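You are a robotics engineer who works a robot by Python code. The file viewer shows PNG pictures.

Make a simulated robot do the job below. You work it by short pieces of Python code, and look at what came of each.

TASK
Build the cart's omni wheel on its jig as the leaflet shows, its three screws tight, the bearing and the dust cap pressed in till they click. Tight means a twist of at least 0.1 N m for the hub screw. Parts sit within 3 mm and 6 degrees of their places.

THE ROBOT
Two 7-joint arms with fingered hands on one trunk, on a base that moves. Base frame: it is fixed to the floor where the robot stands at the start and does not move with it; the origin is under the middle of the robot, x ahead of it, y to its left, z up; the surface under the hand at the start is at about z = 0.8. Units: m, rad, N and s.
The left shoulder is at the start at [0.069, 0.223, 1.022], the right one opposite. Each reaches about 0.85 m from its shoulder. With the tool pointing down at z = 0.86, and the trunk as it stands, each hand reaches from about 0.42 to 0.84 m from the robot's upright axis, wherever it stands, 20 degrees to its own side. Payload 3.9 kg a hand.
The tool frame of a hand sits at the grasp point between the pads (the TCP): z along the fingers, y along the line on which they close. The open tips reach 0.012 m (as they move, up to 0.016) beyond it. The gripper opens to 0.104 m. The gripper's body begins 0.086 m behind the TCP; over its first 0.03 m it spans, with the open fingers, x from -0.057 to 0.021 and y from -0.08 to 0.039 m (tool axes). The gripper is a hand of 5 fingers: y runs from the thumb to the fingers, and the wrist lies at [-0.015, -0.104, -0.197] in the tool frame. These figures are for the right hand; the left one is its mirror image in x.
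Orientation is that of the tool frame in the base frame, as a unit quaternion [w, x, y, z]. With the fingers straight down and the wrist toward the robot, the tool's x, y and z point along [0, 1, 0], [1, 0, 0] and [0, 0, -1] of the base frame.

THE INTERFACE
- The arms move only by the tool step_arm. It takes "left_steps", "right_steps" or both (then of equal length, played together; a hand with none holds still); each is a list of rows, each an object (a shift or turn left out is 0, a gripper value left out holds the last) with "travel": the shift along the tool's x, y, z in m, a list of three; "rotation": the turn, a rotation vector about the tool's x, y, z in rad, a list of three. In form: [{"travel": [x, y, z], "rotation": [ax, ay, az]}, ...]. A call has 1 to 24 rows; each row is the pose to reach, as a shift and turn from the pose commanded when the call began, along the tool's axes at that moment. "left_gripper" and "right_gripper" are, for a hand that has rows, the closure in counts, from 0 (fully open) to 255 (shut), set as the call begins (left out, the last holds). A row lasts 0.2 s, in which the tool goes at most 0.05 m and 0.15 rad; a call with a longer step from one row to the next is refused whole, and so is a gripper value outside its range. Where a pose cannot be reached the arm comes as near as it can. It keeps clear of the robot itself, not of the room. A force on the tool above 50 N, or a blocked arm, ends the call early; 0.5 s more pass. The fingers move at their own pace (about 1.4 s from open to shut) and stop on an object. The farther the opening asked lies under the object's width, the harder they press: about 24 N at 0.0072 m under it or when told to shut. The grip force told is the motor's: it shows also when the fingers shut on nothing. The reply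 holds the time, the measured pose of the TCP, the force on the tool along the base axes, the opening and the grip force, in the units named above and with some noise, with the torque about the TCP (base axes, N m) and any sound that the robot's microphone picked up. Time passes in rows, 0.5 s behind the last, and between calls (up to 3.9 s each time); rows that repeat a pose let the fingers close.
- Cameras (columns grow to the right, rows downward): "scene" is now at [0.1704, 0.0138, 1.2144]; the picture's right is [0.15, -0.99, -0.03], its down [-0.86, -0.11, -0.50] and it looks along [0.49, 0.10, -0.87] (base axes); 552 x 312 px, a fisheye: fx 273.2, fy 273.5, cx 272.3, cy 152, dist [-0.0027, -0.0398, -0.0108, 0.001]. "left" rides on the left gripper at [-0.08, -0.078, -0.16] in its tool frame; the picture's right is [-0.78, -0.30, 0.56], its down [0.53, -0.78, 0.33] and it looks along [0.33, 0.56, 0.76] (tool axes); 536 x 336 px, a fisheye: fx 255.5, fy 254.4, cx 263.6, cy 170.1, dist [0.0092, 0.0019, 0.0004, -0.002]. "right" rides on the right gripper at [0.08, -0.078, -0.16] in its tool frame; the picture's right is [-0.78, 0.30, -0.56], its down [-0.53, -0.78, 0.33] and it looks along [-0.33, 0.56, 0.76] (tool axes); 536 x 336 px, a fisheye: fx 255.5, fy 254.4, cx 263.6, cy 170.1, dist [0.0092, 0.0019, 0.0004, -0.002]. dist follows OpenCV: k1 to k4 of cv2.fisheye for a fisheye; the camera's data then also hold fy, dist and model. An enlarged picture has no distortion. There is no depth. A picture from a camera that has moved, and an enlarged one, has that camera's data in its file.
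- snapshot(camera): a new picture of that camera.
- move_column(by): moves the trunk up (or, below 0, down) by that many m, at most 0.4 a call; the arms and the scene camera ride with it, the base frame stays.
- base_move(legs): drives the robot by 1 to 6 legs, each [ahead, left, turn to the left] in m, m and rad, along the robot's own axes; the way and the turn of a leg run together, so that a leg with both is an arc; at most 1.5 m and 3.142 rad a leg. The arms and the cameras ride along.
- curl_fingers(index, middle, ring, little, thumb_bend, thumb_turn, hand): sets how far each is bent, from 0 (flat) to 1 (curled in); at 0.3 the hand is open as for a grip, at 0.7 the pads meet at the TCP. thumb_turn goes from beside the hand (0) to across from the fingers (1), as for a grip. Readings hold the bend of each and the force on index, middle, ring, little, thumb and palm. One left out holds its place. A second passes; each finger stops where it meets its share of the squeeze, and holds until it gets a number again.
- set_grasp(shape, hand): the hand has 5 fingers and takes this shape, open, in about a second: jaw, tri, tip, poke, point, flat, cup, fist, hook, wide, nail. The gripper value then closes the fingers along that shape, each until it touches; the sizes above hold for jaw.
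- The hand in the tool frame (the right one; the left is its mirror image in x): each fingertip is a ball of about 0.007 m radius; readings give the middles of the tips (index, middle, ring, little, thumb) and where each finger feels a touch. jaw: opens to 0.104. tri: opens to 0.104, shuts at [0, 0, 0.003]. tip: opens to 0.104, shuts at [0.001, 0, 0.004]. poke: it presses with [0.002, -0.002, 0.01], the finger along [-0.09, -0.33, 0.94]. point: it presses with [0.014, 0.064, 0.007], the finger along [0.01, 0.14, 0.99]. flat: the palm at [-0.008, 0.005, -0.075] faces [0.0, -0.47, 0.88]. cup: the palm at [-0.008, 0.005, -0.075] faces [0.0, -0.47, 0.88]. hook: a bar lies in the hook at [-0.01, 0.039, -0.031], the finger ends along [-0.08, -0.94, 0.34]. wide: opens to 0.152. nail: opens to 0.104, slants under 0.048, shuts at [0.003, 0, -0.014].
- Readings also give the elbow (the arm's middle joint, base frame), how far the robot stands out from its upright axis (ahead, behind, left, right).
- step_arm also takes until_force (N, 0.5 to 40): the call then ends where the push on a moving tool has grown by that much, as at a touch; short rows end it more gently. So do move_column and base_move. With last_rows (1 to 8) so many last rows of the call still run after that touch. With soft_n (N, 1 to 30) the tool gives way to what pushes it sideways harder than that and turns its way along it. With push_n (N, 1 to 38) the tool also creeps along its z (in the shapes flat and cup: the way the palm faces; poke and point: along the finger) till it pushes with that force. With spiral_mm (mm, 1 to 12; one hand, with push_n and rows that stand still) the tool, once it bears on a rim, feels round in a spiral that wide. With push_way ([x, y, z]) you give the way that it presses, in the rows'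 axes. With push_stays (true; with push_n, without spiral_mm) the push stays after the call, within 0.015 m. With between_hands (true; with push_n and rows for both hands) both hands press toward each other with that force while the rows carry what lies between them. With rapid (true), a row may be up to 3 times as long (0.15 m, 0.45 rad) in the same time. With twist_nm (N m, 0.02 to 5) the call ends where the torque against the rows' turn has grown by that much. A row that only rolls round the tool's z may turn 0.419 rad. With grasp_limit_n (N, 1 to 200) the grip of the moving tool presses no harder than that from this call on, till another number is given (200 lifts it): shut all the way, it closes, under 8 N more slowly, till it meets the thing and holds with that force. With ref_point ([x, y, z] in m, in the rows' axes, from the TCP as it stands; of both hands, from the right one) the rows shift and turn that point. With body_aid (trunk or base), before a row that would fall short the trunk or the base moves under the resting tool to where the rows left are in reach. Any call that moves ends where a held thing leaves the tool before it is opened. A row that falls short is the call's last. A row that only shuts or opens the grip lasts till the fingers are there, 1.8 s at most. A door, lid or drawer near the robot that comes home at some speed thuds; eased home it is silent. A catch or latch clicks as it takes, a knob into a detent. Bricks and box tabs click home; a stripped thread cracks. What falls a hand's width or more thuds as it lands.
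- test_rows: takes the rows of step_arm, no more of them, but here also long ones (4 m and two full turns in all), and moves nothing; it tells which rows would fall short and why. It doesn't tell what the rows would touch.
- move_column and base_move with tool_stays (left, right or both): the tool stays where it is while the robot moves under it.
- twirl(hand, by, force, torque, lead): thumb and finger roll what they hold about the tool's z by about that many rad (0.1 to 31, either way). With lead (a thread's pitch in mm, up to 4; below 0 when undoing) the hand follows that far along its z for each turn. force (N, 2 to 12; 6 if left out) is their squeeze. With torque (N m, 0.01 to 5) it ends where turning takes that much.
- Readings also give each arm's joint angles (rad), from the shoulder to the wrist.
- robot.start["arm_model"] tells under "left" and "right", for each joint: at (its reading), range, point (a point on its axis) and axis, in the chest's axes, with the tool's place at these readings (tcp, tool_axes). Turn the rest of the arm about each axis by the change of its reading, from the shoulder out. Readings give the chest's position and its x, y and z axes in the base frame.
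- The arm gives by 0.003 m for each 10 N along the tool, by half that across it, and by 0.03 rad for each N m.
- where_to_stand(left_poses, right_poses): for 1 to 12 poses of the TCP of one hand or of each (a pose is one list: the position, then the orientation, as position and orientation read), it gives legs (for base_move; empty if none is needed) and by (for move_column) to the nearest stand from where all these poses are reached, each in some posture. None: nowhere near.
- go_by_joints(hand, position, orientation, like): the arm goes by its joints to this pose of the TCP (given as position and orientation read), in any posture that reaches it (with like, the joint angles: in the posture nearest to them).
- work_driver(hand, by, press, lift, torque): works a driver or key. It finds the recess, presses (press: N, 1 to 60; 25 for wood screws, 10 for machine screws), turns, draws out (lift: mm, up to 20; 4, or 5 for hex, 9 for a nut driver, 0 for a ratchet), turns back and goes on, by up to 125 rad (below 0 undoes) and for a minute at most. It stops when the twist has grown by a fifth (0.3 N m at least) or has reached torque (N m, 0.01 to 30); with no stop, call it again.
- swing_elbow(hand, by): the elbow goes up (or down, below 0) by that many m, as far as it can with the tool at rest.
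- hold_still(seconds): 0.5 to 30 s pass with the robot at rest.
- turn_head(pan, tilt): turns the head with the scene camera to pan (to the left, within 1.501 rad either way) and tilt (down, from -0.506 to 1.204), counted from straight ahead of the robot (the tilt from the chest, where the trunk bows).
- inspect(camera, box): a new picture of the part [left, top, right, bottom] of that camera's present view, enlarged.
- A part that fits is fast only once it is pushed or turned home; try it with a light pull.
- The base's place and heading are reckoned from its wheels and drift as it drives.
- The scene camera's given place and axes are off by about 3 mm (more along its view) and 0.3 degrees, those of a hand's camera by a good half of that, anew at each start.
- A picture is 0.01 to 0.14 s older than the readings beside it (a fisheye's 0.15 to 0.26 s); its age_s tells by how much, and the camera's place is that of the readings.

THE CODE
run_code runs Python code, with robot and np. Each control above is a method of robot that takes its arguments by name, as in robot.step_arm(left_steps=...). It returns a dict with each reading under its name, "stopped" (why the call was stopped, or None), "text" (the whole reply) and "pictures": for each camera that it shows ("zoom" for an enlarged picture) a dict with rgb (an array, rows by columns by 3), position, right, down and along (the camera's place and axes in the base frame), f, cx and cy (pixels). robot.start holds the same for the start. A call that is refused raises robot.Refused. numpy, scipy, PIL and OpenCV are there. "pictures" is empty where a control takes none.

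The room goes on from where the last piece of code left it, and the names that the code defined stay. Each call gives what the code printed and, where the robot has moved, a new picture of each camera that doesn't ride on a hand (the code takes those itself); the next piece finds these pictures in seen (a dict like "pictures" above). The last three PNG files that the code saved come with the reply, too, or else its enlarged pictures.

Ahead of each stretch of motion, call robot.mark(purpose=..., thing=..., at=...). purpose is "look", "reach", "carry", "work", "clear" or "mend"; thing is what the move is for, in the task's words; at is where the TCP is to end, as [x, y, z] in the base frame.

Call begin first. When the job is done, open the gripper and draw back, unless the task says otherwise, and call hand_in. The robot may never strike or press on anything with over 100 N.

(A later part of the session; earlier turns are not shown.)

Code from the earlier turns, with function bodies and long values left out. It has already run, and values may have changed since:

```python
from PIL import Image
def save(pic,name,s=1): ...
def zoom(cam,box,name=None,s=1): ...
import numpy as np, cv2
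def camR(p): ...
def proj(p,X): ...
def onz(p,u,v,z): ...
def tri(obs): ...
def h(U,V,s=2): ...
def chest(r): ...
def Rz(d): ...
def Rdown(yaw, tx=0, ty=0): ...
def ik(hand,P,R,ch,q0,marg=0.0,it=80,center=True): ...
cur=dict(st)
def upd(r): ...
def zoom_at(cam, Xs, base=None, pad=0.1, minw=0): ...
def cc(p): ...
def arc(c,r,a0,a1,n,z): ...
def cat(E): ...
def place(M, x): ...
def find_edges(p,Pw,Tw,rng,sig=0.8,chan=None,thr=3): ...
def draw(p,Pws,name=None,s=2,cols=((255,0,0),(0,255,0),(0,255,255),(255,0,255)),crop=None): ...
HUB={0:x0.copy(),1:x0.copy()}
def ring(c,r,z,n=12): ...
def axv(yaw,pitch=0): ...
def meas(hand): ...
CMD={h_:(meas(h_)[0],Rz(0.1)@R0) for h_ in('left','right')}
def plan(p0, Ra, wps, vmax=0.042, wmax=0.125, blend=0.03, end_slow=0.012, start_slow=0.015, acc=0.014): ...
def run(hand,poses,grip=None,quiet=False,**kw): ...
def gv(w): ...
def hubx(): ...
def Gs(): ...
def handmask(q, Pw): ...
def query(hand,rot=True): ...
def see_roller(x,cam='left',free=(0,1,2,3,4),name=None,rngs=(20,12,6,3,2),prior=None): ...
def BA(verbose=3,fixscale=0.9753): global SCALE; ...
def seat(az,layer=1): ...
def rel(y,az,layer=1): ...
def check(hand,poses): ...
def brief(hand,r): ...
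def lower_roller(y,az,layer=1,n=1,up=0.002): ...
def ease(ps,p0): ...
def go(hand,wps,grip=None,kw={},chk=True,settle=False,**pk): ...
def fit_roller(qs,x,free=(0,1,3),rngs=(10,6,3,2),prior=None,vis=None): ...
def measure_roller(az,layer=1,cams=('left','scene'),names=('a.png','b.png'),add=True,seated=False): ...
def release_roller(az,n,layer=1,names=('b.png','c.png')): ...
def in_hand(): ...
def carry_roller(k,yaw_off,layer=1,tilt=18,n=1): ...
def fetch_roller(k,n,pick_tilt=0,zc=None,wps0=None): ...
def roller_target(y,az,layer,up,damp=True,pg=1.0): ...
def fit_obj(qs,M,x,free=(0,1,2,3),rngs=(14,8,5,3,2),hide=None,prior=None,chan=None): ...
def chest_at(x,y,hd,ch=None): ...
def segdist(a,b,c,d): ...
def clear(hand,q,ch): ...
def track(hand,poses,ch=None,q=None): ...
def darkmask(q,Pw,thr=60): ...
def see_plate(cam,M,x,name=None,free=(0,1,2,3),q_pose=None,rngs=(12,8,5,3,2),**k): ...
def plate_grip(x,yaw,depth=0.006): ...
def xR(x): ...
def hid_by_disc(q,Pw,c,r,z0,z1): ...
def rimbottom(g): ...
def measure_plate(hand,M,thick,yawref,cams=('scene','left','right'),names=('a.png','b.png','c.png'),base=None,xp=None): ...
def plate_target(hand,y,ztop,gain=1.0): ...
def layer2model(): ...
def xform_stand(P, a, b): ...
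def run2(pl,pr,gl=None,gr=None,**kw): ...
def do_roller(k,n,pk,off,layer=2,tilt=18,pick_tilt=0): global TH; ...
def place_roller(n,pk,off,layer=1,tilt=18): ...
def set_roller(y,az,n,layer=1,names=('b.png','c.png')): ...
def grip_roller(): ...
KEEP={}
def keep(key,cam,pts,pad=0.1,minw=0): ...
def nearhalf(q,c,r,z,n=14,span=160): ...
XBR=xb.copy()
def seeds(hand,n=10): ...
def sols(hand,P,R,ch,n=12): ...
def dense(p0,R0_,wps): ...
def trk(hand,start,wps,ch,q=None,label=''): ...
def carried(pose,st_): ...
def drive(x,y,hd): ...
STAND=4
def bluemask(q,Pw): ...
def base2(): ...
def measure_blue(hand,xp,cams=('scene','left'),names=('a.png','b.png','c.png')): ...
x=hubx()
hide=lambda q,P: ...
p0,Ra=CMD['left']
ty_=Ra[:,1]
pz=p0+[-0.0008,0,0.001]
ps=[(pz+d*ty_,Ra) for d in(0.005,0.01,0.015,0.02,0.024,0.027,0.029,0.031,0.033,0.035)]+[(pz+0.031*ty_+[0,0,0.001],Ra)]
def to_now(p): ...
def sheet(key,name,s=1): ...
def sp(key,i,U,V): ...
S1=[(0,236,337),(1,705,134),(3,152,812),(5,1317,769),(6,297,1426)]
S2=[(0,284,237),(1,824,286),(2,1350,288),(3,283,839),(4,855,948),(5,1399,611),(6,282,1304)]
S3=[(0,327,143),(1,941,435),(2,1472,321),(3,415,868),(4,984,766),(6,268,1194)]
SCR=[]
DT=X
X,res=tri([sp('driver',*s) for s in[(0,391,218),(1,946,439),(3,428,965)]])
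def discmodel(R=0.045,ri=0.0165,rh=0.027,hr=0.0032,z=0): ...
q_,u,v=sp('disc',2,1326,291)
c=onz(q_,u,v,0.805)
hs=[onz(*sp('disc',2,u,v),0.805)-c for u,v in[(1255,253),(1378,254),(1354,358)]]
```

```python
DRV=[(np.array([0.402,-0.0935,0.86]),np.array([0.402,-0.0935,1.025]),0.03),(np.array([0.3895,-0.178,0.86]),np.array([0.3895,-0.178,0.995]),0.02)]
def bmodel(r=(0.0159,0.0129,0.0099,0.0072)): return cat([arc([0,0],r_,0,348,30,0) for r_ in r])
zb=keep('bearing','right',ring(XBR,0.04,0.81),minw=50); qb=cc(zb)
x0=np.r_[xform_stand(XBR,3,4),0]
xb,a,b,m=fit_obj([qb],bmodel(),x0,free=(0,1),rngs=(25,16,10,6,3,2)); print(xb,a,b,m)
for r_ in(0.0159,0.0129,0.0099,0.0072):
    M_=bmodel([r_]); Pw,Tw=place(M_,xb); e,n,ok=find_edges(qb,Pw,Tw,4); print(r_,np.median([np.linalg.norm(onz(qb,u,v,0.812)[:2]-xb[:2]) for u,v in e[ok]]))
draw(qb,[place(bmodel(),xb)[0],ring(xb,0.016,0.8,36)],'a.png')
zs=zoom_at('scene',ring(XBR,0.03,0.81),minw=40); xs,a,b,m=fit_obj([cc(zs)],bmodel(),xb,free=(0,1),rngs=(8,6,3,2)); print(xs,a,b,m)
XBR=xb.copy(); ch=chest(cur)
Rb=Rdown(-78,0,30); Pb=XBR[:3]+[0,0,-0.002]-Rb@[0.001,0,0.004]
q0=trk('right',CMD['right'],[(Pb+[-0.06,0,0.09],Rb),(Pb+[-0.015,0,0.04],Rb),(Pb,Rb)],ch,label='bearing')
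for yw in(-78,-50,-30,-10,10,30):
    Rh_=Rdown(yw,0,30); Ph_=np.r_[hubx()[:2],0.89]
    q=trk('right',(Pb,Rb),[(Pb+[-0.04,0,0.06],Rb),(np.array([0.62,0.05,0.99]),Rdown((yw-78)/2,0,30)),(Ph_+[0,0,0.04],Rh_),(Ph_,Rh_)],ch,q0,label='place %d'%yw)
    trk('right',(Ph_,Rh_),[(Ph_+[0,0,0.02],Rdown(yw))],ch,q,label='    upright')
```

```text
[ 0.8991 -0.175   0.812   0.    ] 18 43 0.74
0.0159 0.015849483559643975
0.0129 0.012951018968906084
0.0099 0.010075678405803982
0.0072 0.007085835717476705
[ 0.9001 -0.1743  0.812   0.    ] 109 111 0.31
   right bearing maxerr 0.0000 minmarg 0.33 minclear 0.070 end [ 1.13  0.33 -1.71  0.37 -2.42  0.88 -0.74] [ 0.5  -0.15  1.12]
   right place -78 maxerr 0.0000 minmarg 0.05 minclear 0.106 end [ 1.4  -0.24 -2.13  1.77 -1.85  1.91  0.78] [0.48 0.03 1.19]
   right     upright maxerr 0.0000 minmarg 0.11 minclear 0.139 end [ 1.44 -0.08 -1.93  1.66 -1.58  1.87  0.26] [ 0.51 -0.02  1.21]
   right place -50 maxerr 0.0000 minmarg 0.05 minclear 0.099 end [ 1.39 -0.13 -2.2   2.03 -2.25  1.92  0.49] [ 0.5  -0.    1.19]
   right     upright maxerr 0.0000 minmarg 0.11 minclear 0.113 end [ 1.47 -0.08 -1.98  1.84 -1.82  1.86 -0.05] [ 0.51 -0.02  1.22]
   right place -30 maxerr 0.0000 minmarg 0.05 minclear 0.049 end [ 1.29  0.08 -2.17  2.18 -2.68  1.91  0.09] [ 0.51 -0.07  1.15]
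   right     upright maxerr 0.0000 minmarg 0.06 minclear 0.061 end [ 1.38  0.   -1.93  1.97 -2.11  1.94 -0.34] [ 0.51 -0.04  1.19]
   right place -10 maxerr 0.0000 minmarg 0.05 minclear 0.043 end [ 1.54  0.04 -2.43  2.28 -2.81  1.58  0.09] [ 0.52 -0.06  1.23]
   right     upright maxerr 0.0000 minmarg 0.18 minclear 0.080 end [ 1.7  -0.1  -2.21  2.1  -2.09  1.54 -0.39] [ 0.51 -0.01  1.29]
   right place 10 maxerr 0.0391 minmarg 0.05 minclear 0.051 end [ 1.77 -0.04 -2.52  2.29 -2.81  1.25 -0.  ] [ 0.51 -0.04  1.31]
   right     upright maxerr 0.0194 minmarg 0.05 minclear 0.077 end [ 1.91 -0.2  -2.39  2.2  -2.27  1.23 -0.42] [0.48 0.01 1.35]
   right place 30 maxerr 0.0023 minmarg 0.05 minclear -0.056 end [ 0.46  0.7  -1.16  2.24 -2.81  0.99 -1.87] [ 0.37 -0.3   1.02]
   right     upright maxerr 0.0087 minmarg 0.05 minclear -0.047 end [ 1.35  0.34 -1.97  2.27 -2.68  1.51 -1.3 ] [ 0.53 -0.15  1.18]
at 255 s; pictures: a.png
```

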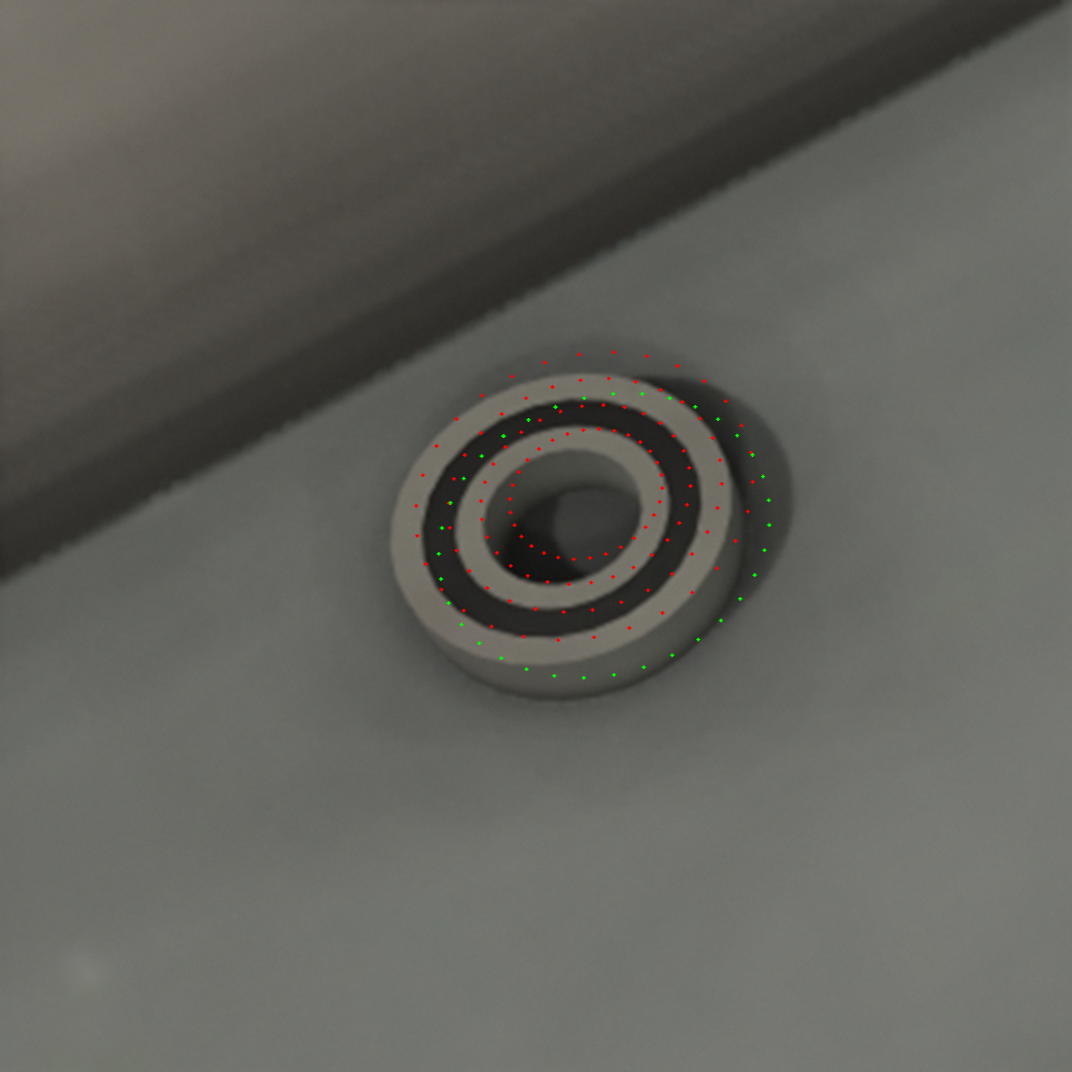

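```python
def multi(qs,M,x0,d=0.003,free=(0,1),rngs=(6,4,3,2),hide=None,n=3,**k):
    best=None
    for dx in np.linspace(-d,d,n):
        for dy in np.linspace(-d,d,n):
            x_=np.array(x0,float); x_[:2]+=[dx,dy]; t=fit_obj(qs,M,x_,free=free,rngs=rngs,hide=hide,**k)
            if best is None or t[1]>best[1]: best=t
    return best
XBR,a,b,m=multi([qb],bmodel(),xb); print(XBR,a,b,m); draw(qb,[place(bmodel(),XBR)[0],ring(XBR,0.016,0.8,36)],'a.png')
def tk(hand,start,wps,ch,q):
    out=track(hand,dense(*start,wps),ch,q); return out[-1][0],(max(o[1] for o in out),min(o[2] for o in out),min(o[3] for o in out),out[-1][2])
H_=hubx()[:2]; DISC=np.array([0.4386,-0.367]); CAP=np.array([0.267,-0.236])
def tour(st_,yb=-45,yd=0,yv=-10,yc=0,yvh=None,verbose=False):
    ch=chest_at(*st_); yvh=yv+15 if yvh is None else yvh
    q,e,m=ik('right',np.array([0.5,0.0,1.08]),Rdown(-60,0,30),ch,[1.4,0.4,-1.8,1.6,-2.2,1.5,-0.5]); P=(np.array([0.5,0.0,1.08]),Rdown(-60,0,30))
    T=[('bear',[(np.r_[H_,0.93],Rdown(yb,0,30)),(np.r_[H_,0.89],Rdown(yb,0,30))]),('press',[(np.r_[H_,0.9],Rdown(yb))]),
       ('disc',[(np.r_[0.52,0.05,1.0],Rdown(yb)),(np.r_[0.54,-0.2,1.0],Rdown(yd)),(np.r_[DISC,0.9],Rdown(yd)),(np.r_[DISC,0.81],Rdown(yd))]),
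       ('dplace',[(np.r_[0.52,-0.33,1.0],Rdown(yd)),(np.r_[0.54,0,1.0],Rdown(yd-30)),(np.r_[H_,0.9],Rdown(yd-43))]),
       ('drv',[(np.r_[0.43,0.05,1.08],Rdown(yv)),(np.r_[0.402,-0.093,1.08],Rdown(yv)),(np.r_[0.402,-0.093,1.0],Rdown(yv))]),
       ('scr',[(np.r_[0.402,-0.093,1.08],Rdown(yv)),(np.r_[0.521,-0.25,1.08],Rdown(yv)),(np.r_[0.521,-0.25,1.0],Rdown(yv))]),
       ('hub',[(np.r_[0.521,-0.2,1.1],Rdown(yv)),(np.r_[H_+[-0.02,0.017],1.1],Rdown(yvh)),(np.r_[H_+[-0.02,0.017],1.065],Rdown(yvh))]),
       ('cap',[(np.r_[0.402,-0.093,1.08],Rdown(yv)),(np.r_[CAP,1.0],Rdown(yc)),(np.r_[CAP,0.82],Rdown(yc))]),
       ('cplace',[(np.r_[CAP,0.95],Rdown(yc)),(np.r_[0.3,0.05,1.0],Rdown(yc)),(np.r_[H_,0.9],Rdown(yc))])]
    s=''
    for nm,wps in T:
        q,inf=tk('right',P,wps,ch,q); P=wps[-1]; s+=' %s:%s%.2f/%.2f'%(nm,'!' if inf[0]>0.002 else '',inf[1],inf[3])
        if verbose: print(nm,np.round(q,2),np.round(inf,3))
    print(st_,s)
for st_ in[(0.0,0.0,0),(-0.03,-0.03,0),(0.0,0.03,-10),(-0.03,0.03,0),(0,-0.03,10),(-0.05,0.0,10),(-0.03,0.06,-10)]: tour(st_)
```

```text
[ 0.8986 -0.1719  0.812   0.    ] 73 120 0.59
(0.0, 0.0, 0)  bear:0.05/0.05 press:!0.05/0.05 disc:0.06/0.18 dplace:!0.05/0.05 drv:0.05/0.21 scr:0.11/0.49 hub:0.19/0.24 cap:!0.05/0.05 cplace:!0.05/0.27
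(-0.03, -0.03, 0)  bear:0.05/0.05 press:!0.05/0.05 disc:!0.05/0.23 dplace:!0.05/0.05 drv:!0.05/0.23 scr:0.14/0.47 hub:0.15/0.15 cap:!0.05/0.05 cplace:!0.05/0.06
(0.0, 0.03, -10)  bear:0.05/0.05 press:!0.05/0.05 disc:!0.05/0.43 dplace:!0.05/0.05 drv:!0.05/0.28 scr:0.18/0.48 hub:0.15/0.16 cap:!0.05/0.05 cplace:!0.05/0.17
(-0.03, 0.03, 0)  bear:0.17/0.17 press:0.05/0.05 disc:0.11/0.27 dplace:0.05/0.05 drv:0.14/0.37 scr:0.36/0.58 hub:0.33/0.33 cap:!0.05/0.05 cplace:!0.05/0.20
(0, -0.03, 10)  bear:0.11/0.11 press:0.05/0.05 disc:0.05/0.05 dplace:0.05/0.08 drv:0.05/0.18 scr:0.10/0.50 hub:0.20/0.27 cap:!0.05/0.05 cplace:!0.05/0.15
(-0.05, 0.0, 10)  bear:0.26/0.26 press:0.10/0.10 disc:0.05/0.05 dplace:0.12/0.12 drv:0.21/0.34 scr:0.32/0.37 hub:0.39/0.40 cap:!0.05/0.05 cplace:!0.05/0.31
(-0.03, 0.06, -10)  bear:0.11/0.11 press:!0.05/0.05 disc:!0.05/0.43 dplace:!0.05/0.05 drv:0.09/0.34 scr:0.26/0.51 hub:0.23/0.24 cap:!0.05/0.05 cplace:0.05/0.05
at 255 s; pictures: a.png
```

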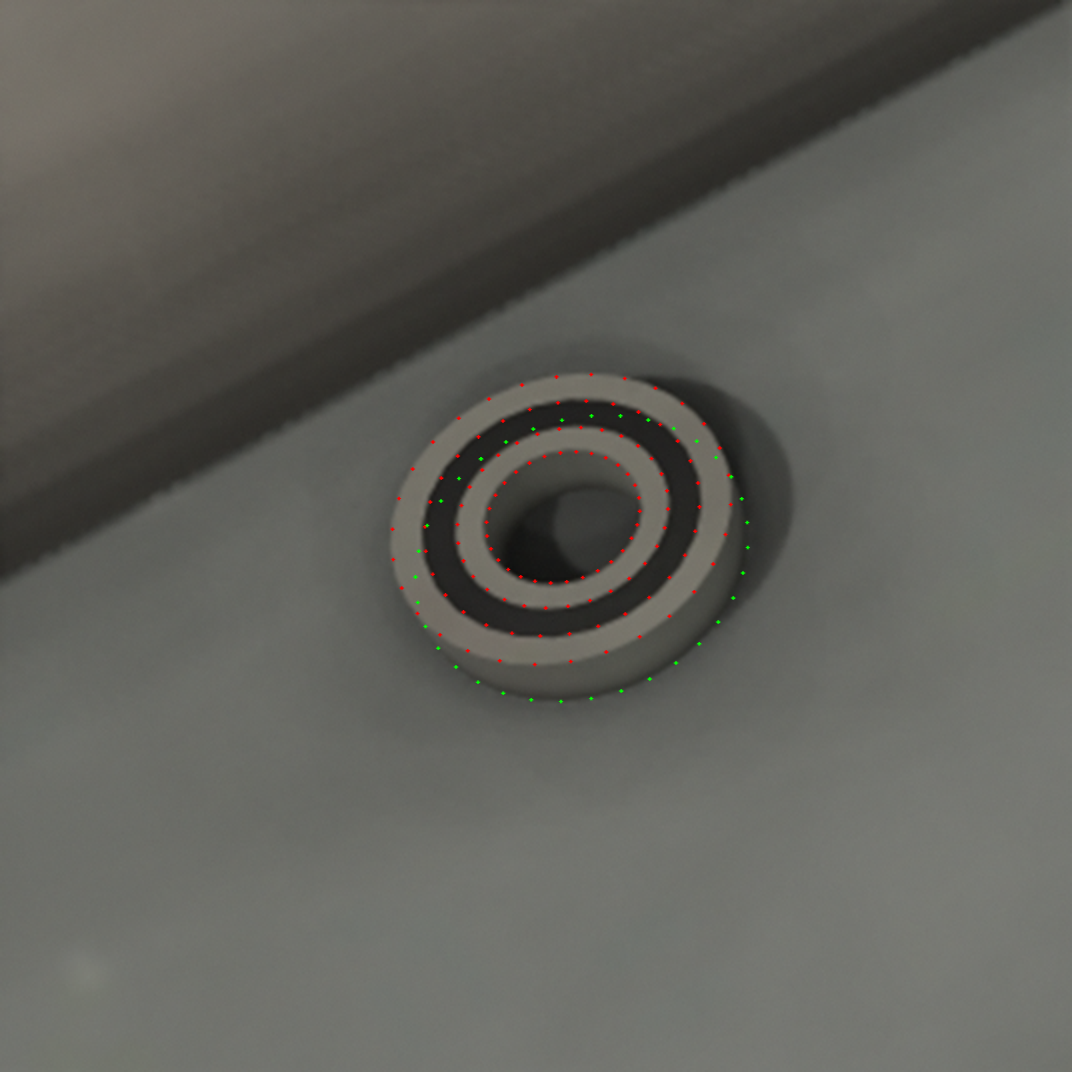

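```python
tour((-0.04,0.06,0),yb=-20,yd=25,yv=-10,yc=-30,verbose=True)
for st_ in[(-0.04,0.06,0),(-0.06,0.05,5),(-0.02,0.08,0),(-0.03,0.10,-8)]:
    for yc in(-60,-30,30): tour(st_,yb=-25,yd=15,yc=yc)
```

```text
bear [ 1.52  0.05 -2.19  1.66 -2.65  1.07 -0.41] [0.    0.214 0.06  0.214]
press [ 1.63 -0.22 -2.19  1.35 -2.01  1.25 -1.  ] [0.    0.183 0.094 0.183]
disc [ 1.56  1.   -2.52  1.33 -2.81 -0.16 -1.8 ] [0.184 0.05  0.04  0.05 ]
dplace [ 1.68 -0.25 -2.26  1.37 -1.96  1.17 -0.99] [0.182 0.05  0.045 0.156]
drv [ 2.05  0.55 -2.36  2.13 -2.22  1.07 -1.16] [ 0.     0.209 -0.02   0.209]
scr [ 2.03  0.78 -2.45  1.66 -2.01  0.7  -1.81] [0.    0.112 0.008 0.112]
hub [ 2.09 -0.09 -2.1   1.65 -1.77  1.02 -1.38] [0.    0.126 0.086 0.307]
cap [ 1.52  0.87 -2.52  2.22 -2.81  1.32 -0.73] [0.03  0.05  0.054 0.05 ]
cplace [ 1.54 -0.22 -2.08  1.27 -2.03  1.41 -0.96] [0.019 0.05  0.061 0.178]
(-0.04, 0.06, 0)  bear:0.21/0.21 press:0.18/0.18 disc:!0.05/0.05 dplace:!0.05/0.16 drv:0.21/0.21 scr:0.11/0.11 hub:0.13/0.31 cap:!0.05/0.05 cplace:!0.05/0.18
(-0.04, 0.06, 0)  bear:0.26/0.26 press:0.17/0.17 disc:0.06/0.07 dplace:!0.05/0.21 drv:0.28/0.38 scr:0.36/0.51 hub:0.40/0.40 cap:!0.05/0.18 cplace:0.05/0.05
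(-0.04, 0.06, 0)  bear:0.26/0.26 press:0.17/0.17 disc:0.06/0.07 dplace:!0.05/0.21 drv:0.28/0.38 scr:0.36/0.51 hub:0.40/0.40 cap:!0.05/0.05 cplace:!0.05/0.18
(-0.04, 0.06, 0)  bear:0.26/0.26 press:0.17/0.17 disc:0.06/0.07 dplace:!0.05/0.21 drv:0.28/0.38 scr:0.36/0.51 hub:0.40/0.40 cap:0.05/0.05 cplace:!0.05/0.35
(-0.06, 0.05, 5)  bear:0.27/0.27 press:0.24/0.24 disc:0.09/0.18 dplace:!0.05/0.26 drv:0.33/0.39 scr:0.37/0.43 hub:0.44/0.45 cap:!0.05/0.14 cplace:0.08/0.08
(-0.06, 0.05, 5)  bear:0.27/0.27 press:0.24/0.24 disc:0.09/0.18 dplace:!0.05/0.26 drv:0.33/0.39 scr:0.37/0.43 hub:0.44/0.45 cap:!0.05/0.05 cplace:!0.05/0.24
(-0.06, 0.05, 5)  bear:0.27/0.27 press:0.24/0.24 disc:0.09/0.18 dplace:!0.05/0.26 drv:0.33/0.39 scr:0.37/0.43 hub:0.44/0.45 cap:0.05/0.05 cplace:!0.05/0.19
(-0.02, 0.08, 0)  bear:0.21/0.21 press:0.22/0.22 disc:!0.05/0.05 dplace:!0.05/0.26 drv:0.27/0.29 scr:0.27/0.43 hub:0.45/0.45 cap:!0.05/0.05 cplace:!0.05/0.11
(-0.02, 0.08, 0)  bear:0.21/0.21 press:0.22/0.22 disc:!0.05/0.05 dplace:!0.05/0.26 drv:0.27/0.29 scr:0.27/0.43 hub:0.45/0.45 cap:!0.05/0.05 cplace:!0.05/0.21
(-0.02, 0.08, 0)  bear:0.21/0.21 press:0.22/0.22 disc:!0.05/0.05 dplace:!0.05/0.26 drv:0.27/0.29 scr:0.27/0.43 hub:0.45/0.45 cap:!0.05/0.05 cplace:!0.05/0.25
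(-0.03, 0.1, -8)  bear:0.20/0.20 press:0.14/0.14 disc:!0.05/0.05 dplace:!0.05/0.19 drv:0.26/0.43 scr:0.42/0.58 hub:0.39/0.39 cap:0.10/0.24 cplace:0.05/0.05
(-0.03, 0.1, -8)  bear:0.20/0.20 press:0.14/0.14 disc:!0.05/0.05 dplace:!0.05/0.19 drv:0.26/0.43 scr:0.42/0.58 hub:0.39/0.39 cap:!0.05/0.05 cplace:!0.05/0.17
(-0.03, 0.1, -8)  bear:0.20/0.20 press:0.14/0.14 disc:!0.05/0.05 dplace:!0.05/0.19 drv:0.26/0.43 scr:0.42/0.58 hub:0.39/0.39 cap:!0.05/0.15 cplace:0.05/0.47
at 255 s; pictures: none, as the robot has not moved
```

```python
print(robot.start['right_joint angles'],robot.start['left_joint angles'])
FL=[[1.5,0.5,-2.0,1.6,-2.3,1.1,-1.3],[1.2,0.7,-1.7,1.6,-2.2,0.8,-2.0],[1.8,0.2,-2.2,1.8,-2.0,1.2,-0.8]]
NA=[[0.8,0.5,-1.3,1.6,0.5,-1.1,1.1],[1.0,0.3,-1.5,1.6,1.2,-0.9,0.3],[0.6,0.7,-1.0,1.9,0,-1.2,1.5]]
def marg(P,R,ch,S):
    best=(-1,None)
    for s in S:
        q,e,m=ik('right',np.array(P,float),R,ch,s,it=45)
        if e<1e-3 and np.sign(q[5])==np.sign(s[5]) and m>best[0]: best=(m,q)
    return best
for st_ in[(-0.05,0.03,5),(-0.08,0.03,0)]:
    ch=chest_at(*st_); print(st_)
    for nm,P in[('hub',np.r_[H_,0.89]),('disc',np.r_[DISC,0.81]),('cap',np.r_[CAP,0.82]),('drv',[0.402,-0.093,1.0]),('scr',[0.521,-0.25,1.0]),('hubdrv',np.r_[H_,1.07])]:
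        print('  %6s'%nm,' '.join('%d:%.2f/%.2f'%(yw,marg(P,Rdown(yw),ch,FL)[0],marg(P,Rdown(yw),ch,NA)[0]) for yw in(-70,-45,-25,-10,10,30,50,80)))
```

```text
[2.159, 0.297, -1.101, 1.833, -1.733, 2.004, -1.7] [2.107, 1.19, -0.834, 2.072, 1.682, -2.012, 0.862]
(-0.05, 0.03, 5)
     hub -70:-1.00/-1.00 -45:0.13/0.17 -25:0.25/0.30 -10:0.33/0.39 10:0.44/0.50 30:0.50/0.58 50:0.59/0.63 80:-1.00/0.62
    disc -70:0.49/0.50 -45:0.28/0.81 -25:0.19/0.86 -10:0.25/0.89 10:0.58/0.98 30:-1.00/1.11 50:-1.00/0.84 80:-1.00/0.80
     cap -70:0.31/0.26 -45:0.09/0.28 -25:-1.00/0.24 -10:-1.00/0.24 10:0.00/0.28 30:0.16/0.35 50:0.26/0.44 80:-1.00/0.61
     drv -70:0.34/0.29 -45:0.40/0.31 -25:0.42/0.33 -10:0.37/0.37 10:0.36/0.36 30:0.40/0.40 50:0.26/0.50 80:-1.00/0.71
     scr -70:0.40/0.28 -45:0.58/0.41 -25:0.64/0.60 -10:0.67/0.78 10:0.59/0.84 30:-1.00/0.95 50:-1.00/1.00 80:-1.00/0.67
  hubdrv -70:0.02/0.02 -45:0.16/0.17 -25:0.29/0.31 -10:0.39/0.41 10:0.51/0.52 30:0.61/0.61 50:0.57/0.66 80:-1.00/0.65
(-0.08, 0.03, 0)
     hub -70:-1.00/-1.00 -45:-1.00/-1.00 -25:0.13/0.16 -10:0.22/0.26 10:0.33/0.37 30:0.42/0.45 50:0.43/0.48 80:-1.00/0.43
    disc -70:0.56/0.54 -45:0.37/0.83 -25:0.31/1.06 -10:0.39/1.08 10:0.47/1.17 30:-1.00/1.13 50:-1.00/0.92 80:-1.00/0.35
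     cap -70:0.36/0.10 -45:0.17/0.33 -25:0.00/0.36 -10:-1.00/0.36 10:0.04/0.39 30:0.24/0.47 50:0.20/0.58 80:-1.00/0.76
     drv -70:0.35/0.31 -45:0.45/0.34 -25:0.57/0.38 -10:0.56/0.48 10:0.54/0.54 30:0.59/0.59 50:0.07/0.70 80:-1.00/0.93
     scr -70:0.46/0.31 -45:0.66/0.47 -25:0.71/0.66 -10:0.75/0.82 10:0.46/1.00 30:-1.00/1.05 50:-1.00/0.93 80:-1.00/0.58
  hubdrv -70:-1.00/-1.00 -45:0.04/0.05 -25:0.18/0.20 -10:0.28/0.30 10:0.40/0.40 30:0.48/0.48 50:0.34/0.52 80:-1.00/0.48
at 255 s; pictures: none, as the robot has not moved
```

```python
ST5=(-0.06,0.04,4); ch5=chest_at(*ST5)
pl_=robot.snapshot(camera='left')['pictures']['left']; P_,R_=meas('left')
cpos=R_.T@(np.array(pl_['position'])-P_); cR=camR(pl_)@R_
def camat(P,R):
    q=dict(pl_); q['position']=P+R@cpos; M=cR@R.T; q['right'],q['down'],q['along']=M; return q
res=[]
tgt=np.r_[H_,0.895]
for az_ in(70,85,100):
  for el in(25,32):
    for yw in(-110,-95,-80,-65,-50):
      for tx in(-40,-30,-20,-10):
        R=Rdown(yw,tx); C=tgt+0.25*axv(az_,el); P=C-R@cpos; uv=proj(camat(P,R),tgt)[0]
        if not(330<uv[0]<440 and 75<uv[1]<200): continue
        hp=np.array([P+R@v for v in[[0,0.035,0.005],[0.04,0.05,-0.05],[-0.02,0.05,-0.05],[0,-0.04,0.005],[0.058,0.04,-0.086]]])
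        dmin=np.linalg.norm(hp[:,:2]-H_,axis=1).min()
        q,e,m=ik('left',P,R,ch5,cur['left_joint angles'])
        if dmin>0.14 and hp[:,2].min()>0.85 and e<1e-3: res.append((round(dmin,3),az_,el,yw,tx,np.round(P,3),np.round(uv),round(m,2)))
for r_ in sorted(res,key=lambda t:-t[0])[:14]: print(r_)
```

```text
at 255 s; pictures: none, as the robot has not moved
```

```python
res=[]
for az_ in(70,85,100,115):
  for el in(25,32,40):
   for dist in(0.25,0.29):
    for yw in(-80,-65,-50,-35,-20):
      for tx in(-40,-30,-20,-10,0):
        R=Rdown(yw,tx); C=tgt+dist*axv(az_,el); P=C-R@cpos; uv=proj(camat(P,R),tgt)[0]
        if not(330<uv[0]<470 and 65<uv[1]<260): continue
        hp=np.array([P+R@v for v in[[0,0.035,0.005],[0.04,0.05,-0.05],[-0.02,0.05,-0.05],[0,-0.04,0.005],[0.058,0.04,-0.086]]])
        dmin=np.linalg.norm(hp[:,:2]-H_,axis=1).min()
        if dmin>0.14 and hp[:,2].min()>0.845:
            q,e,m=ik('left',P,R,ch5,cur['left_joint angles'],it=40)
            if e<1e-3: res.append((round(dmin,3),az_,el,dist,yw,tx,np.round(P,3),np.round(uv),round(m,2)))
print(len(res))
for r_ in sorted(res,key=lambda t:(t[3],t[2],-t[0]))[:30]: print(r_)
```

```text
23
(np.float64(0.177), 100, 25, 0.25, -50, -30, array([0.549, 0.31 , 0.901]), array([447.,  69.]), np.float64(0.79))
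(np.float64(0.177), 115, 25, 0.25, -35, -30, array([0.503, 0.335, 0.901]), array([447.,  69.]), np.float64(0.88))
(np.float64(0.168), 100, 32, 0.25, -50, -30, array([0.552, 0.296, 0.927]), array([459., 101.]), np.float64(0.87))
(np.float64(0.168), 115, 32, 0.25, -35, -30, array([0.509, 0.322, 0.927]), array([459., 101.]), np.float64(0.94))
(np.float64(0.157), 85, 40, 0.25, -65, -20, array([0.576, 0.257, 0.932]), array([445., 102.]), np.float64(0.26))
(np.float64(0.157), 100, 40, 0.25, -50, -20, array([0.543, 0.29 , 0.932]), array([445., 102.]), np.float64(0.97))
(np.float64(0.157), 115, 40, 0.25, -35, -20, array([0.502, 0.314, 0.932]), array([445., 102.]), np.float64(1.07))
(np.float64(0.202), 100, 25, 0.29, -50, -30, array([0.543, 0.346, 0.918]), array([447.,  69.]), np.float64(0.77))
(np.float64(0.202), 115, 25, 0.29, -35, -30, array([0.488, 0.368, 0.918]), array([447.,  69.]), np.float64(0.83))
(np.float64(0.156), 100, 25, 0.29, -65, -30, array([0.522, 0.307, 0.918]), array([391.,  94.]), np.float64(0.63))
(np.float64(0.156), 115, 25, 0.29, -50, -30, array([0.477, 0.325, 0.918]), array([391.,  94.]), np.float64(0.79))
(np.float64(0.154), 100, 25, 0.29, -65, -40, array([0.528, 0.294, 0.945]), array([416., 132.]), np.float64(0.6))
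(np.float64(0.154), 115, 25, 0.29, -50, -40, array([0.487, 0.314, 0.945]), array([416., 132.]), np.float64(0.77))
(np.float64(0.19), 100, 32, 0.29, -50, -30, array([0.546, 0.329, 0.949]), array([459., 101.]), np.float64(0.84))
(np.float64(0.19), 115, 32, 0.29, -35, -30, array([0.495, 0.352, 0.949]), array([459., 101.]), np.float64(0.88))
(np.float64(0.148), 100, 32, 0.29, -65, -20, array([0.516, 0.308, 0.925]), array([380.,  85.]), np.float64(0.8))
(np.float64(0.148), 115, 32, 0.29, -50, -20, array([0.472, 0.325, 0.925]), array([380.,  85.]), np.float64(0.9))
(np.float64(0.143), 100, 32, 0.29, -65, -30, array([0.524, 0.291, 0.949]), array([406., 123.]), np.float64(0.78))
(np.float64(0.143), 115, 32, 0.29, -50, -30, array([0.484, 0.31 , 0.949]), array([406., 123.]), np.float64(0.81))
(np.float64(0.142), 100, 32, 0.29, -65, -40, array([0.531, 0.277, 0.976]), array([430., 162.]), np.float64(0.76))
(np.float64(0.142), 115, 32, 0.29, -50, -40, array([0.494, 0.298, 0.976]), array([430., 162.]), np.float64(0.78))
(np.float64(0.175), 100, 40, 0.29, -50, -20, array([0.537, 0.321, 0.957]), array([445., 102.]), np.float64(0.94))
(np.float64(0.175), 115, 40, 0.29, -35, -20, array([0.489, 0.342, 0.957]), array([445., 102.]), np.float64(1.02))
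at 255 s; pictures: none, as the robot has not moved
```

```python
RL5=Rdown(-45,-28); PL5=tgt+0.27*axv(110,28)-RL5@cpos; print(PL5,proj(camat(PL5,RL5),tgt))
bx,by,bh=cur['robot x, y, heading']; Rr=Rz(np.degrees(bh)-ST5[2]); PL4=np.array([bx,by,0])+Rr@(PL5-[ST5[0],ST5[1],0]); RL4=Rr@RL5; print(PL4)
robot.mark(purpose='reach',thing='bearing',at=[0.8986,-0.172,0.812])
r=upd(robot.set_grasp(shape='tip',hand='right')); print(cur['right_fingertips'],cur['right_grip_width'],cur['right_bend'])
save(robot.snapshot(camera='right')['pictures']['right'],'a.png',2)
zoom('scene',[370,0,470,75],'b.png',2)
```

```text
[0.5091 0.3273 0.9167] [[428.3407  82.153 ]]
[0.6492 0.4613 0.9167]
[[0.0001, 0.0583, 0.0025], [-0.0091, -0.0038, -0.0449], [-0.0249, -0.0071, -0.0558], [-0.0355, -0.0078, -0.0617], [-0.0003, -0.0598, 0.0018]] 0.0978 [0.31, 0.92, 0.95, 0.96, 0.33, 0.98]
at 256 s; pictures: scene, a.png, b.png
```

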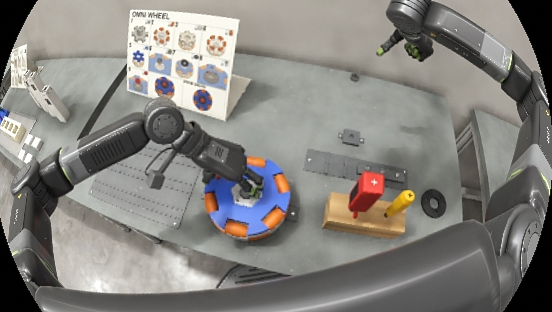

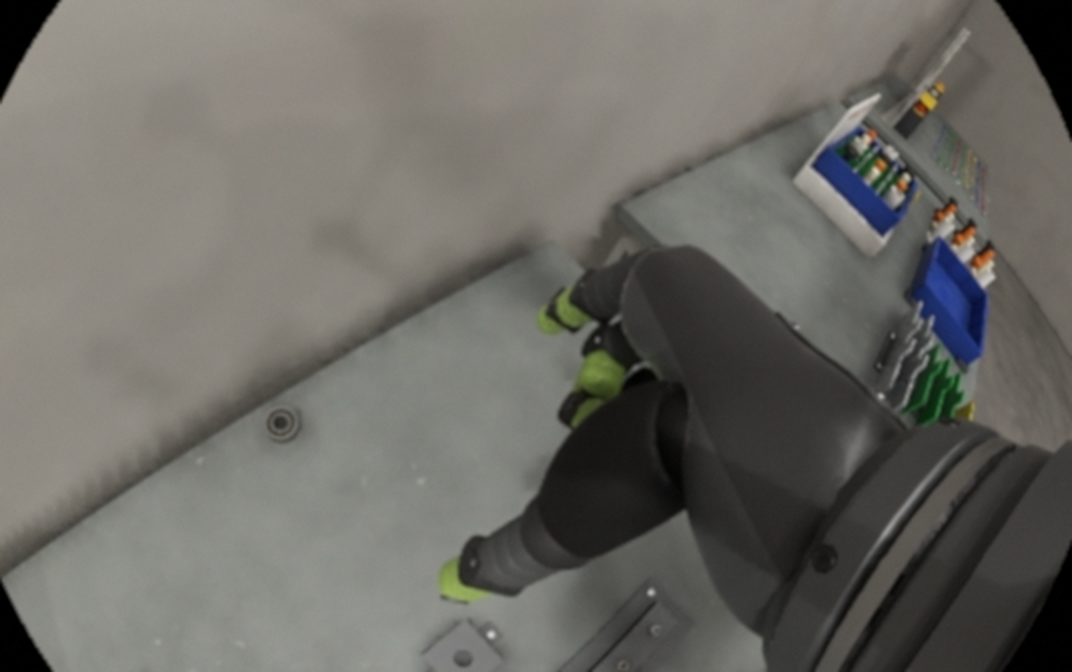

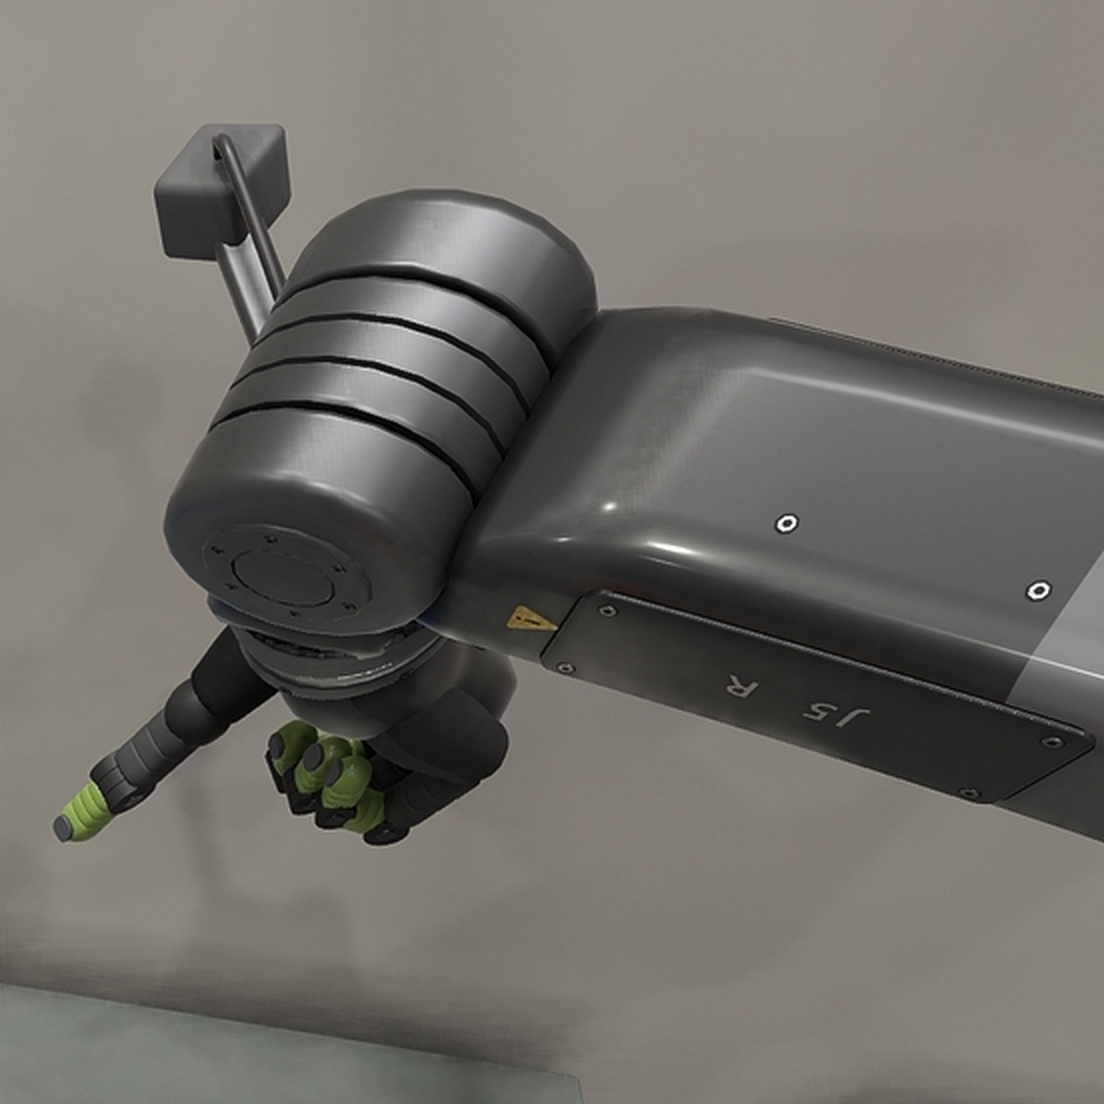

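```python
Rb=Rdown(-78,0,30); TIPC=np.array([0,0,0.003]); Pb=np.r_[XBR[:2],0.811]-Rb@TIPC; Ppre=Pb+[-0.008,0.001,0.028]
p0,Ra=CMD['left']
pl=plan(p0,Ra,[(p0+[0,0.005,0.04],Ra,0.015),(np.array([0.53,0.37,0.95]),Rdown(-62,-14),0.05),(PL4,RL4)],start_slow=0.01)
prr=ease(plan(*CMD['right'],[(Pb+[-0.045,0.005,0.085],Rb,0.03),(Ppre,Rb)],end_slow=0.006,vmax=0.028,acc=0.01),CMD['right'])
print(len(pl),len(prr))
robot.mark(purpose='reach',thing='bearing',at=Pb.tolist())
r=run2(pl,prr,gl=gv(0.03),gr=gv(0.05))
print(cur['right_fingertips'],cur['right_joint angles'],cur['right_elbow'])
save(robot.snapshot(camera='right')['pictures']['right'],'a.png',2)
zb=zoom_at('right',ring(XBR,0.035,0.81),minw=60); qb=cc(zb)
xb,a,b,m=multi([qb],bmodel(),XBR,hide=handmask); print(xb,a,b,m)
xb2,a,b,m=fit_obj([qb],bmodel(),xb,free=(0,1,2),rngs=(4,3,2),hide=handmask); print(xb2,a,b,m)
draw(qb,[place(bmodel(),xb)[0],ring(xb,0.016,0.8,36)],'b.png')
```

```text
14 15
left t 259.5 pos [0.6472 0.4612 0.9171] err [-2.  -0.1  0.4] [-3.  3. -2.] F [0.0, 0.4, 0.3] w 0.0294 ff [0.0, 0.0, 0.0, 0.0, 0.0, 0.0] 
right t 259.5 pos [ 0.8901 -0.1709  0.8423] err [0.9 0.3 0.7] [-3.  1.  3.] F [0.3, -0.1, 0.4] w 0.0479 ff [0.0, 0.1, 0.0, 0.0, 0.0, 0.1] 
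[[-0.0003, 0.0321, 0.0039], [-0.0084, -0.0042, -0.0466], [-0.0249, -0.007, -0.0545], [-0.0355, -0.0078, -0.0617], [-0.0003, -0.0327, 0.0027]] [1.187, 0.483, -1.703, 0.695, -2.484, 1.035, -0.654] [0.5074, -0.1994, 1.1413]
[ 0.8992 -0.1714  0.812   0.    ] 47 105 0.87
[ 0.8988 -0.1703  0.815   0.    ] 83 120 0.52
at 260 s; pictures: scene, a.png, b.png
```

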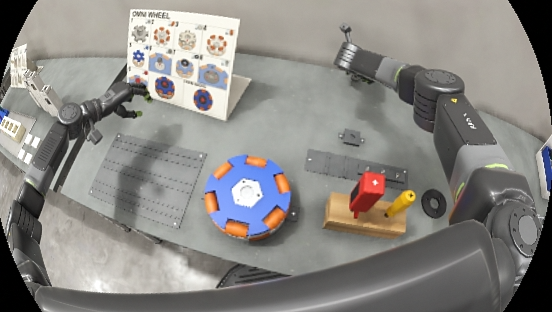

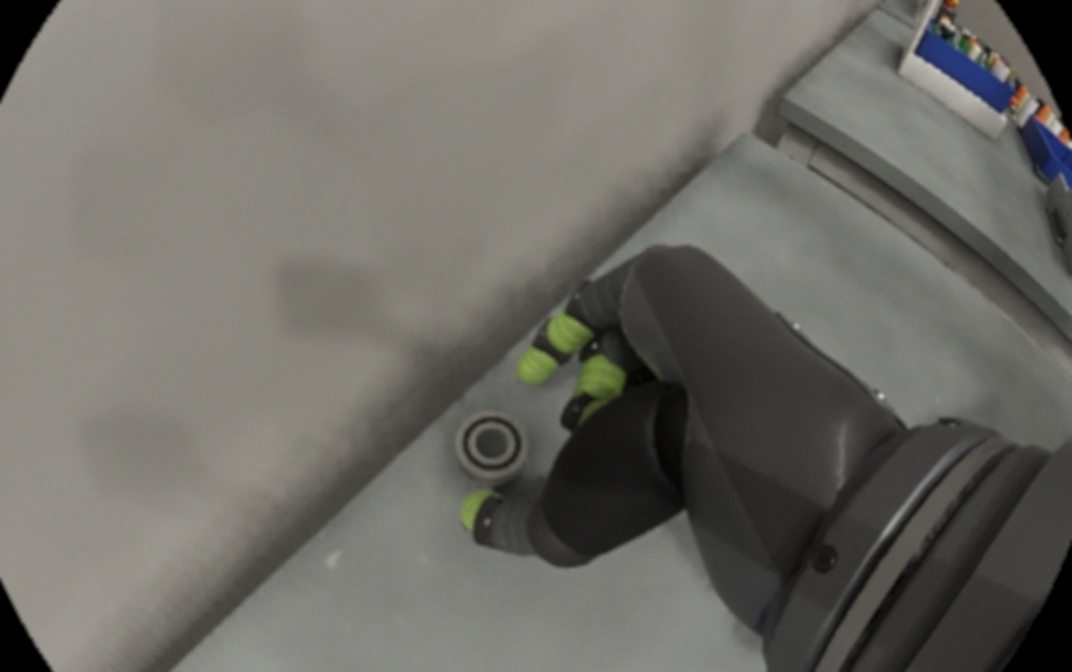

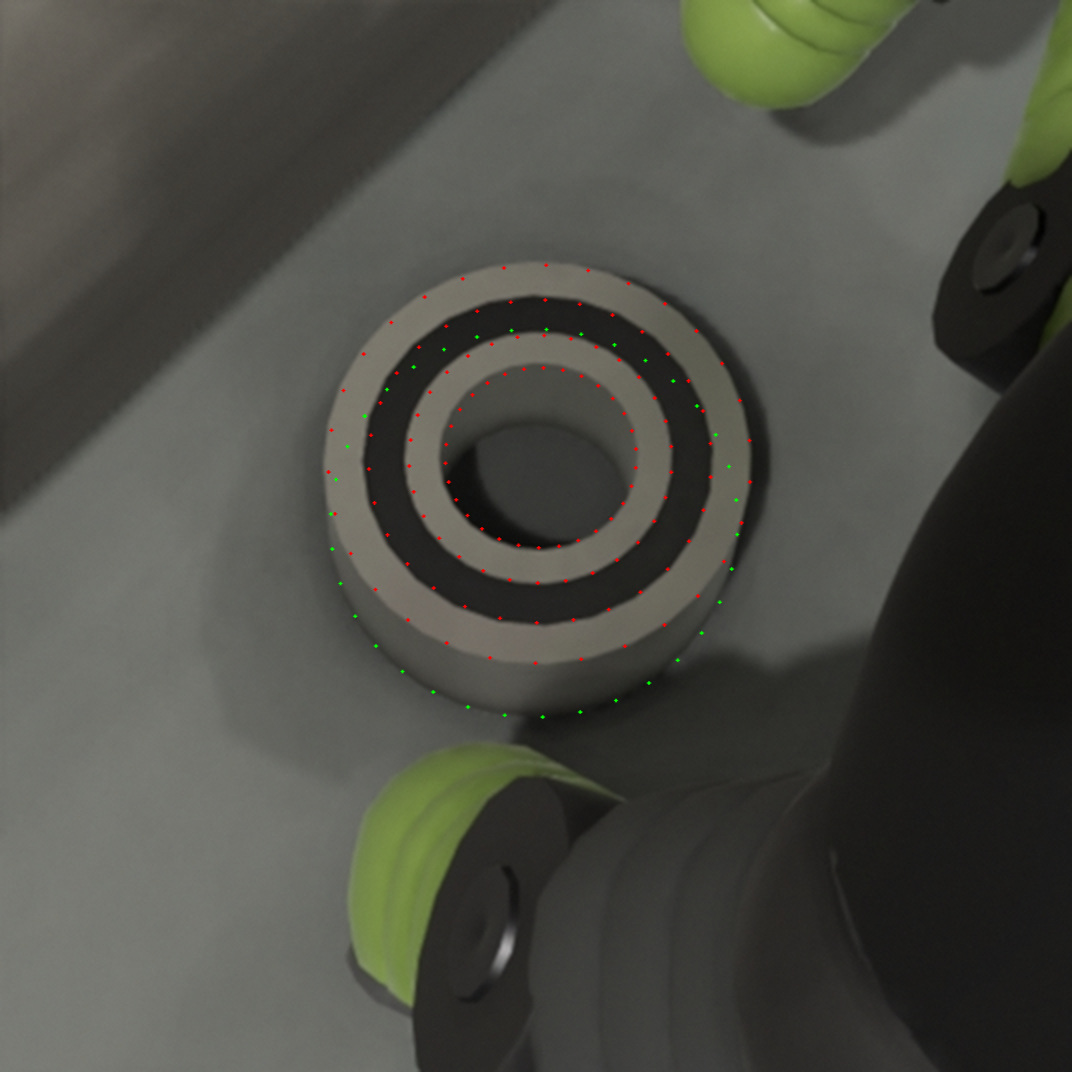

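```python
def radii(q,x,rs,hide=handmask):
    out=[]
    for r_ in rs:
        Pw,Tw=place(bmodel([r_]),x); e,n,ok=find_edges(q,Pw,Tw,5); ok&=~hide(q,Pw)
        out.append(np.median([np.linalg.norm(onz(q,u,v,x[2])[:2]-x[:2]) for u,v in e[ok]]))
    return np.array(out)
rs=np.array([0.0159,0.0129,0.0099,0.0072])*1.015
for it in range(2):
    xb,a,b,m=fit_obj([qb],bmodel(rs),xb,free=(0,1),rngs=(5,3,2),hide=handmask); rs=radii(qb,xb,rs); print(xb,a,b,m,np.round(rs*1000,2))
qf=cc(KEEP['bearing'][-1]); print('far',np.round(radii(qf,XBR,rs)*1000,2),qf['position'],qb['position'])
for k in(1,0.995,0.99):
    print(k,fit_obj([qb],bmodel(rs*k),xb,free=(0,1,2),rngs=(4,3,2),hide=handmask),fit_obj([qf],bmodel(rs*k),XBR,free=(0,1,2),rngs=(4,3,2)))
e1,e2=onz(qb,*h(0,520),0.8),onz(qb,*h(555,0),0.8); t_=(e2-e1)/np.linalg.norm(e2-e1); print('edge',np.cross(t_,xb[:3]-e1)[2])
```

```text
[ 0.8994 -0.1714  0.812   0.    ] 81 120 0.51 [16.03 13.12 10.04  7.45]
[ 0.8994 -0.1714  0.812   0.    ] 119 120 0.09 [16.03 13.13 10.04  7.45]
far [15.94 13.06  9.99  7.4 ] [ 0.7181 -0.1205  1.2526] [ 0.8606 -0.0937  1.0207]
1 (array([ 0.8994, -0.1714,  0.812 ,  0.    ]), 119, 120, 0.1) (array([ 0.8996, -0.1721,  0.8099,  0.    ]), 120, 120, 0.07)
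0.995 (array([ 0.8992, -0.171 ,  0.8131,  0.    ]), 119, 120, 0.1) (array([ 0.8987, -0.1718,  0.8121,  0.    ]), 120, 120, 0.07)
0.99 (array([ 0.899 , -0.1706,  0.8141,  0.    ]), 119, 120, 0.1) (array([ 0.8978, -0.1716,  0.8143,  0.    ]), 120, 120, 0.07)
edge -0.030300890753335447
at 260 s; pictures: none, as the robot has not moved
```

```python
BRS=rs*0.995; MBR=bmodel(BRS); XBR=np.array([0.8992,-0.1711,0.813,0])
Pb=np.r_[XBR[:2],0.8112]-Rb@[-0.0003,0,0.0033]
robot.mark(purpose='reach',thing='bearing',at=Pb.tolist())
r=go('right',[(Pb+[-0.001,0,0.012],Rb,0.005),(Pb,Rb)],settle=True,start_slow=0.008,end_slow=0.004,acc=0.005)
def bearing_in_hand(x0,name='a.png',free=(0,1,2)):
    z=zoom_at('right',ring(x0,0.035,x0[2]),minw=60); q=cc(z)
    x0=np.r_[x0,0,0][:6]
    xb,a,b,m=multi([q],MBR,x0,d=0.002,free=(0,1,2),hide=handmask); 
    xb,a,b,m=fit_obj([q],MBR,xb,free=free,rngs=(4,3,2),hide=handmask)
    P_,R_=meas('right'); tips=np.array(cur['right_fingertips'])[[0,4]]@R_.T+P_
    print('bearing',xb,a,b,m,'tips rel mm',np.round((tips-xb[:3])*1000,1).tolist()); draw(q,[place(MBR,xb)[0]],name); return xb
xb=bearing_in_hand(XBR)
```

```text
right t 261.0 pos [ 0.8986 -0.1714  0.8142] err [ 0.8 -0.  -0. ] [-3.  1.  1.] F [0.4, -0.6, 0.2] w 0.0479 ff [0.0, 0.1, 0.0, 0.1, 0.1, 0.0] 
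bearing [ 0.8996 -0.1733  0.8131  0.      0.      0.    ] 119 120 0.11 tips rel mm [[7.4, -29.1, -2.4], [-6.8, 34.1, -1.5]]
at 261 s; pictures: scene, a.png
```

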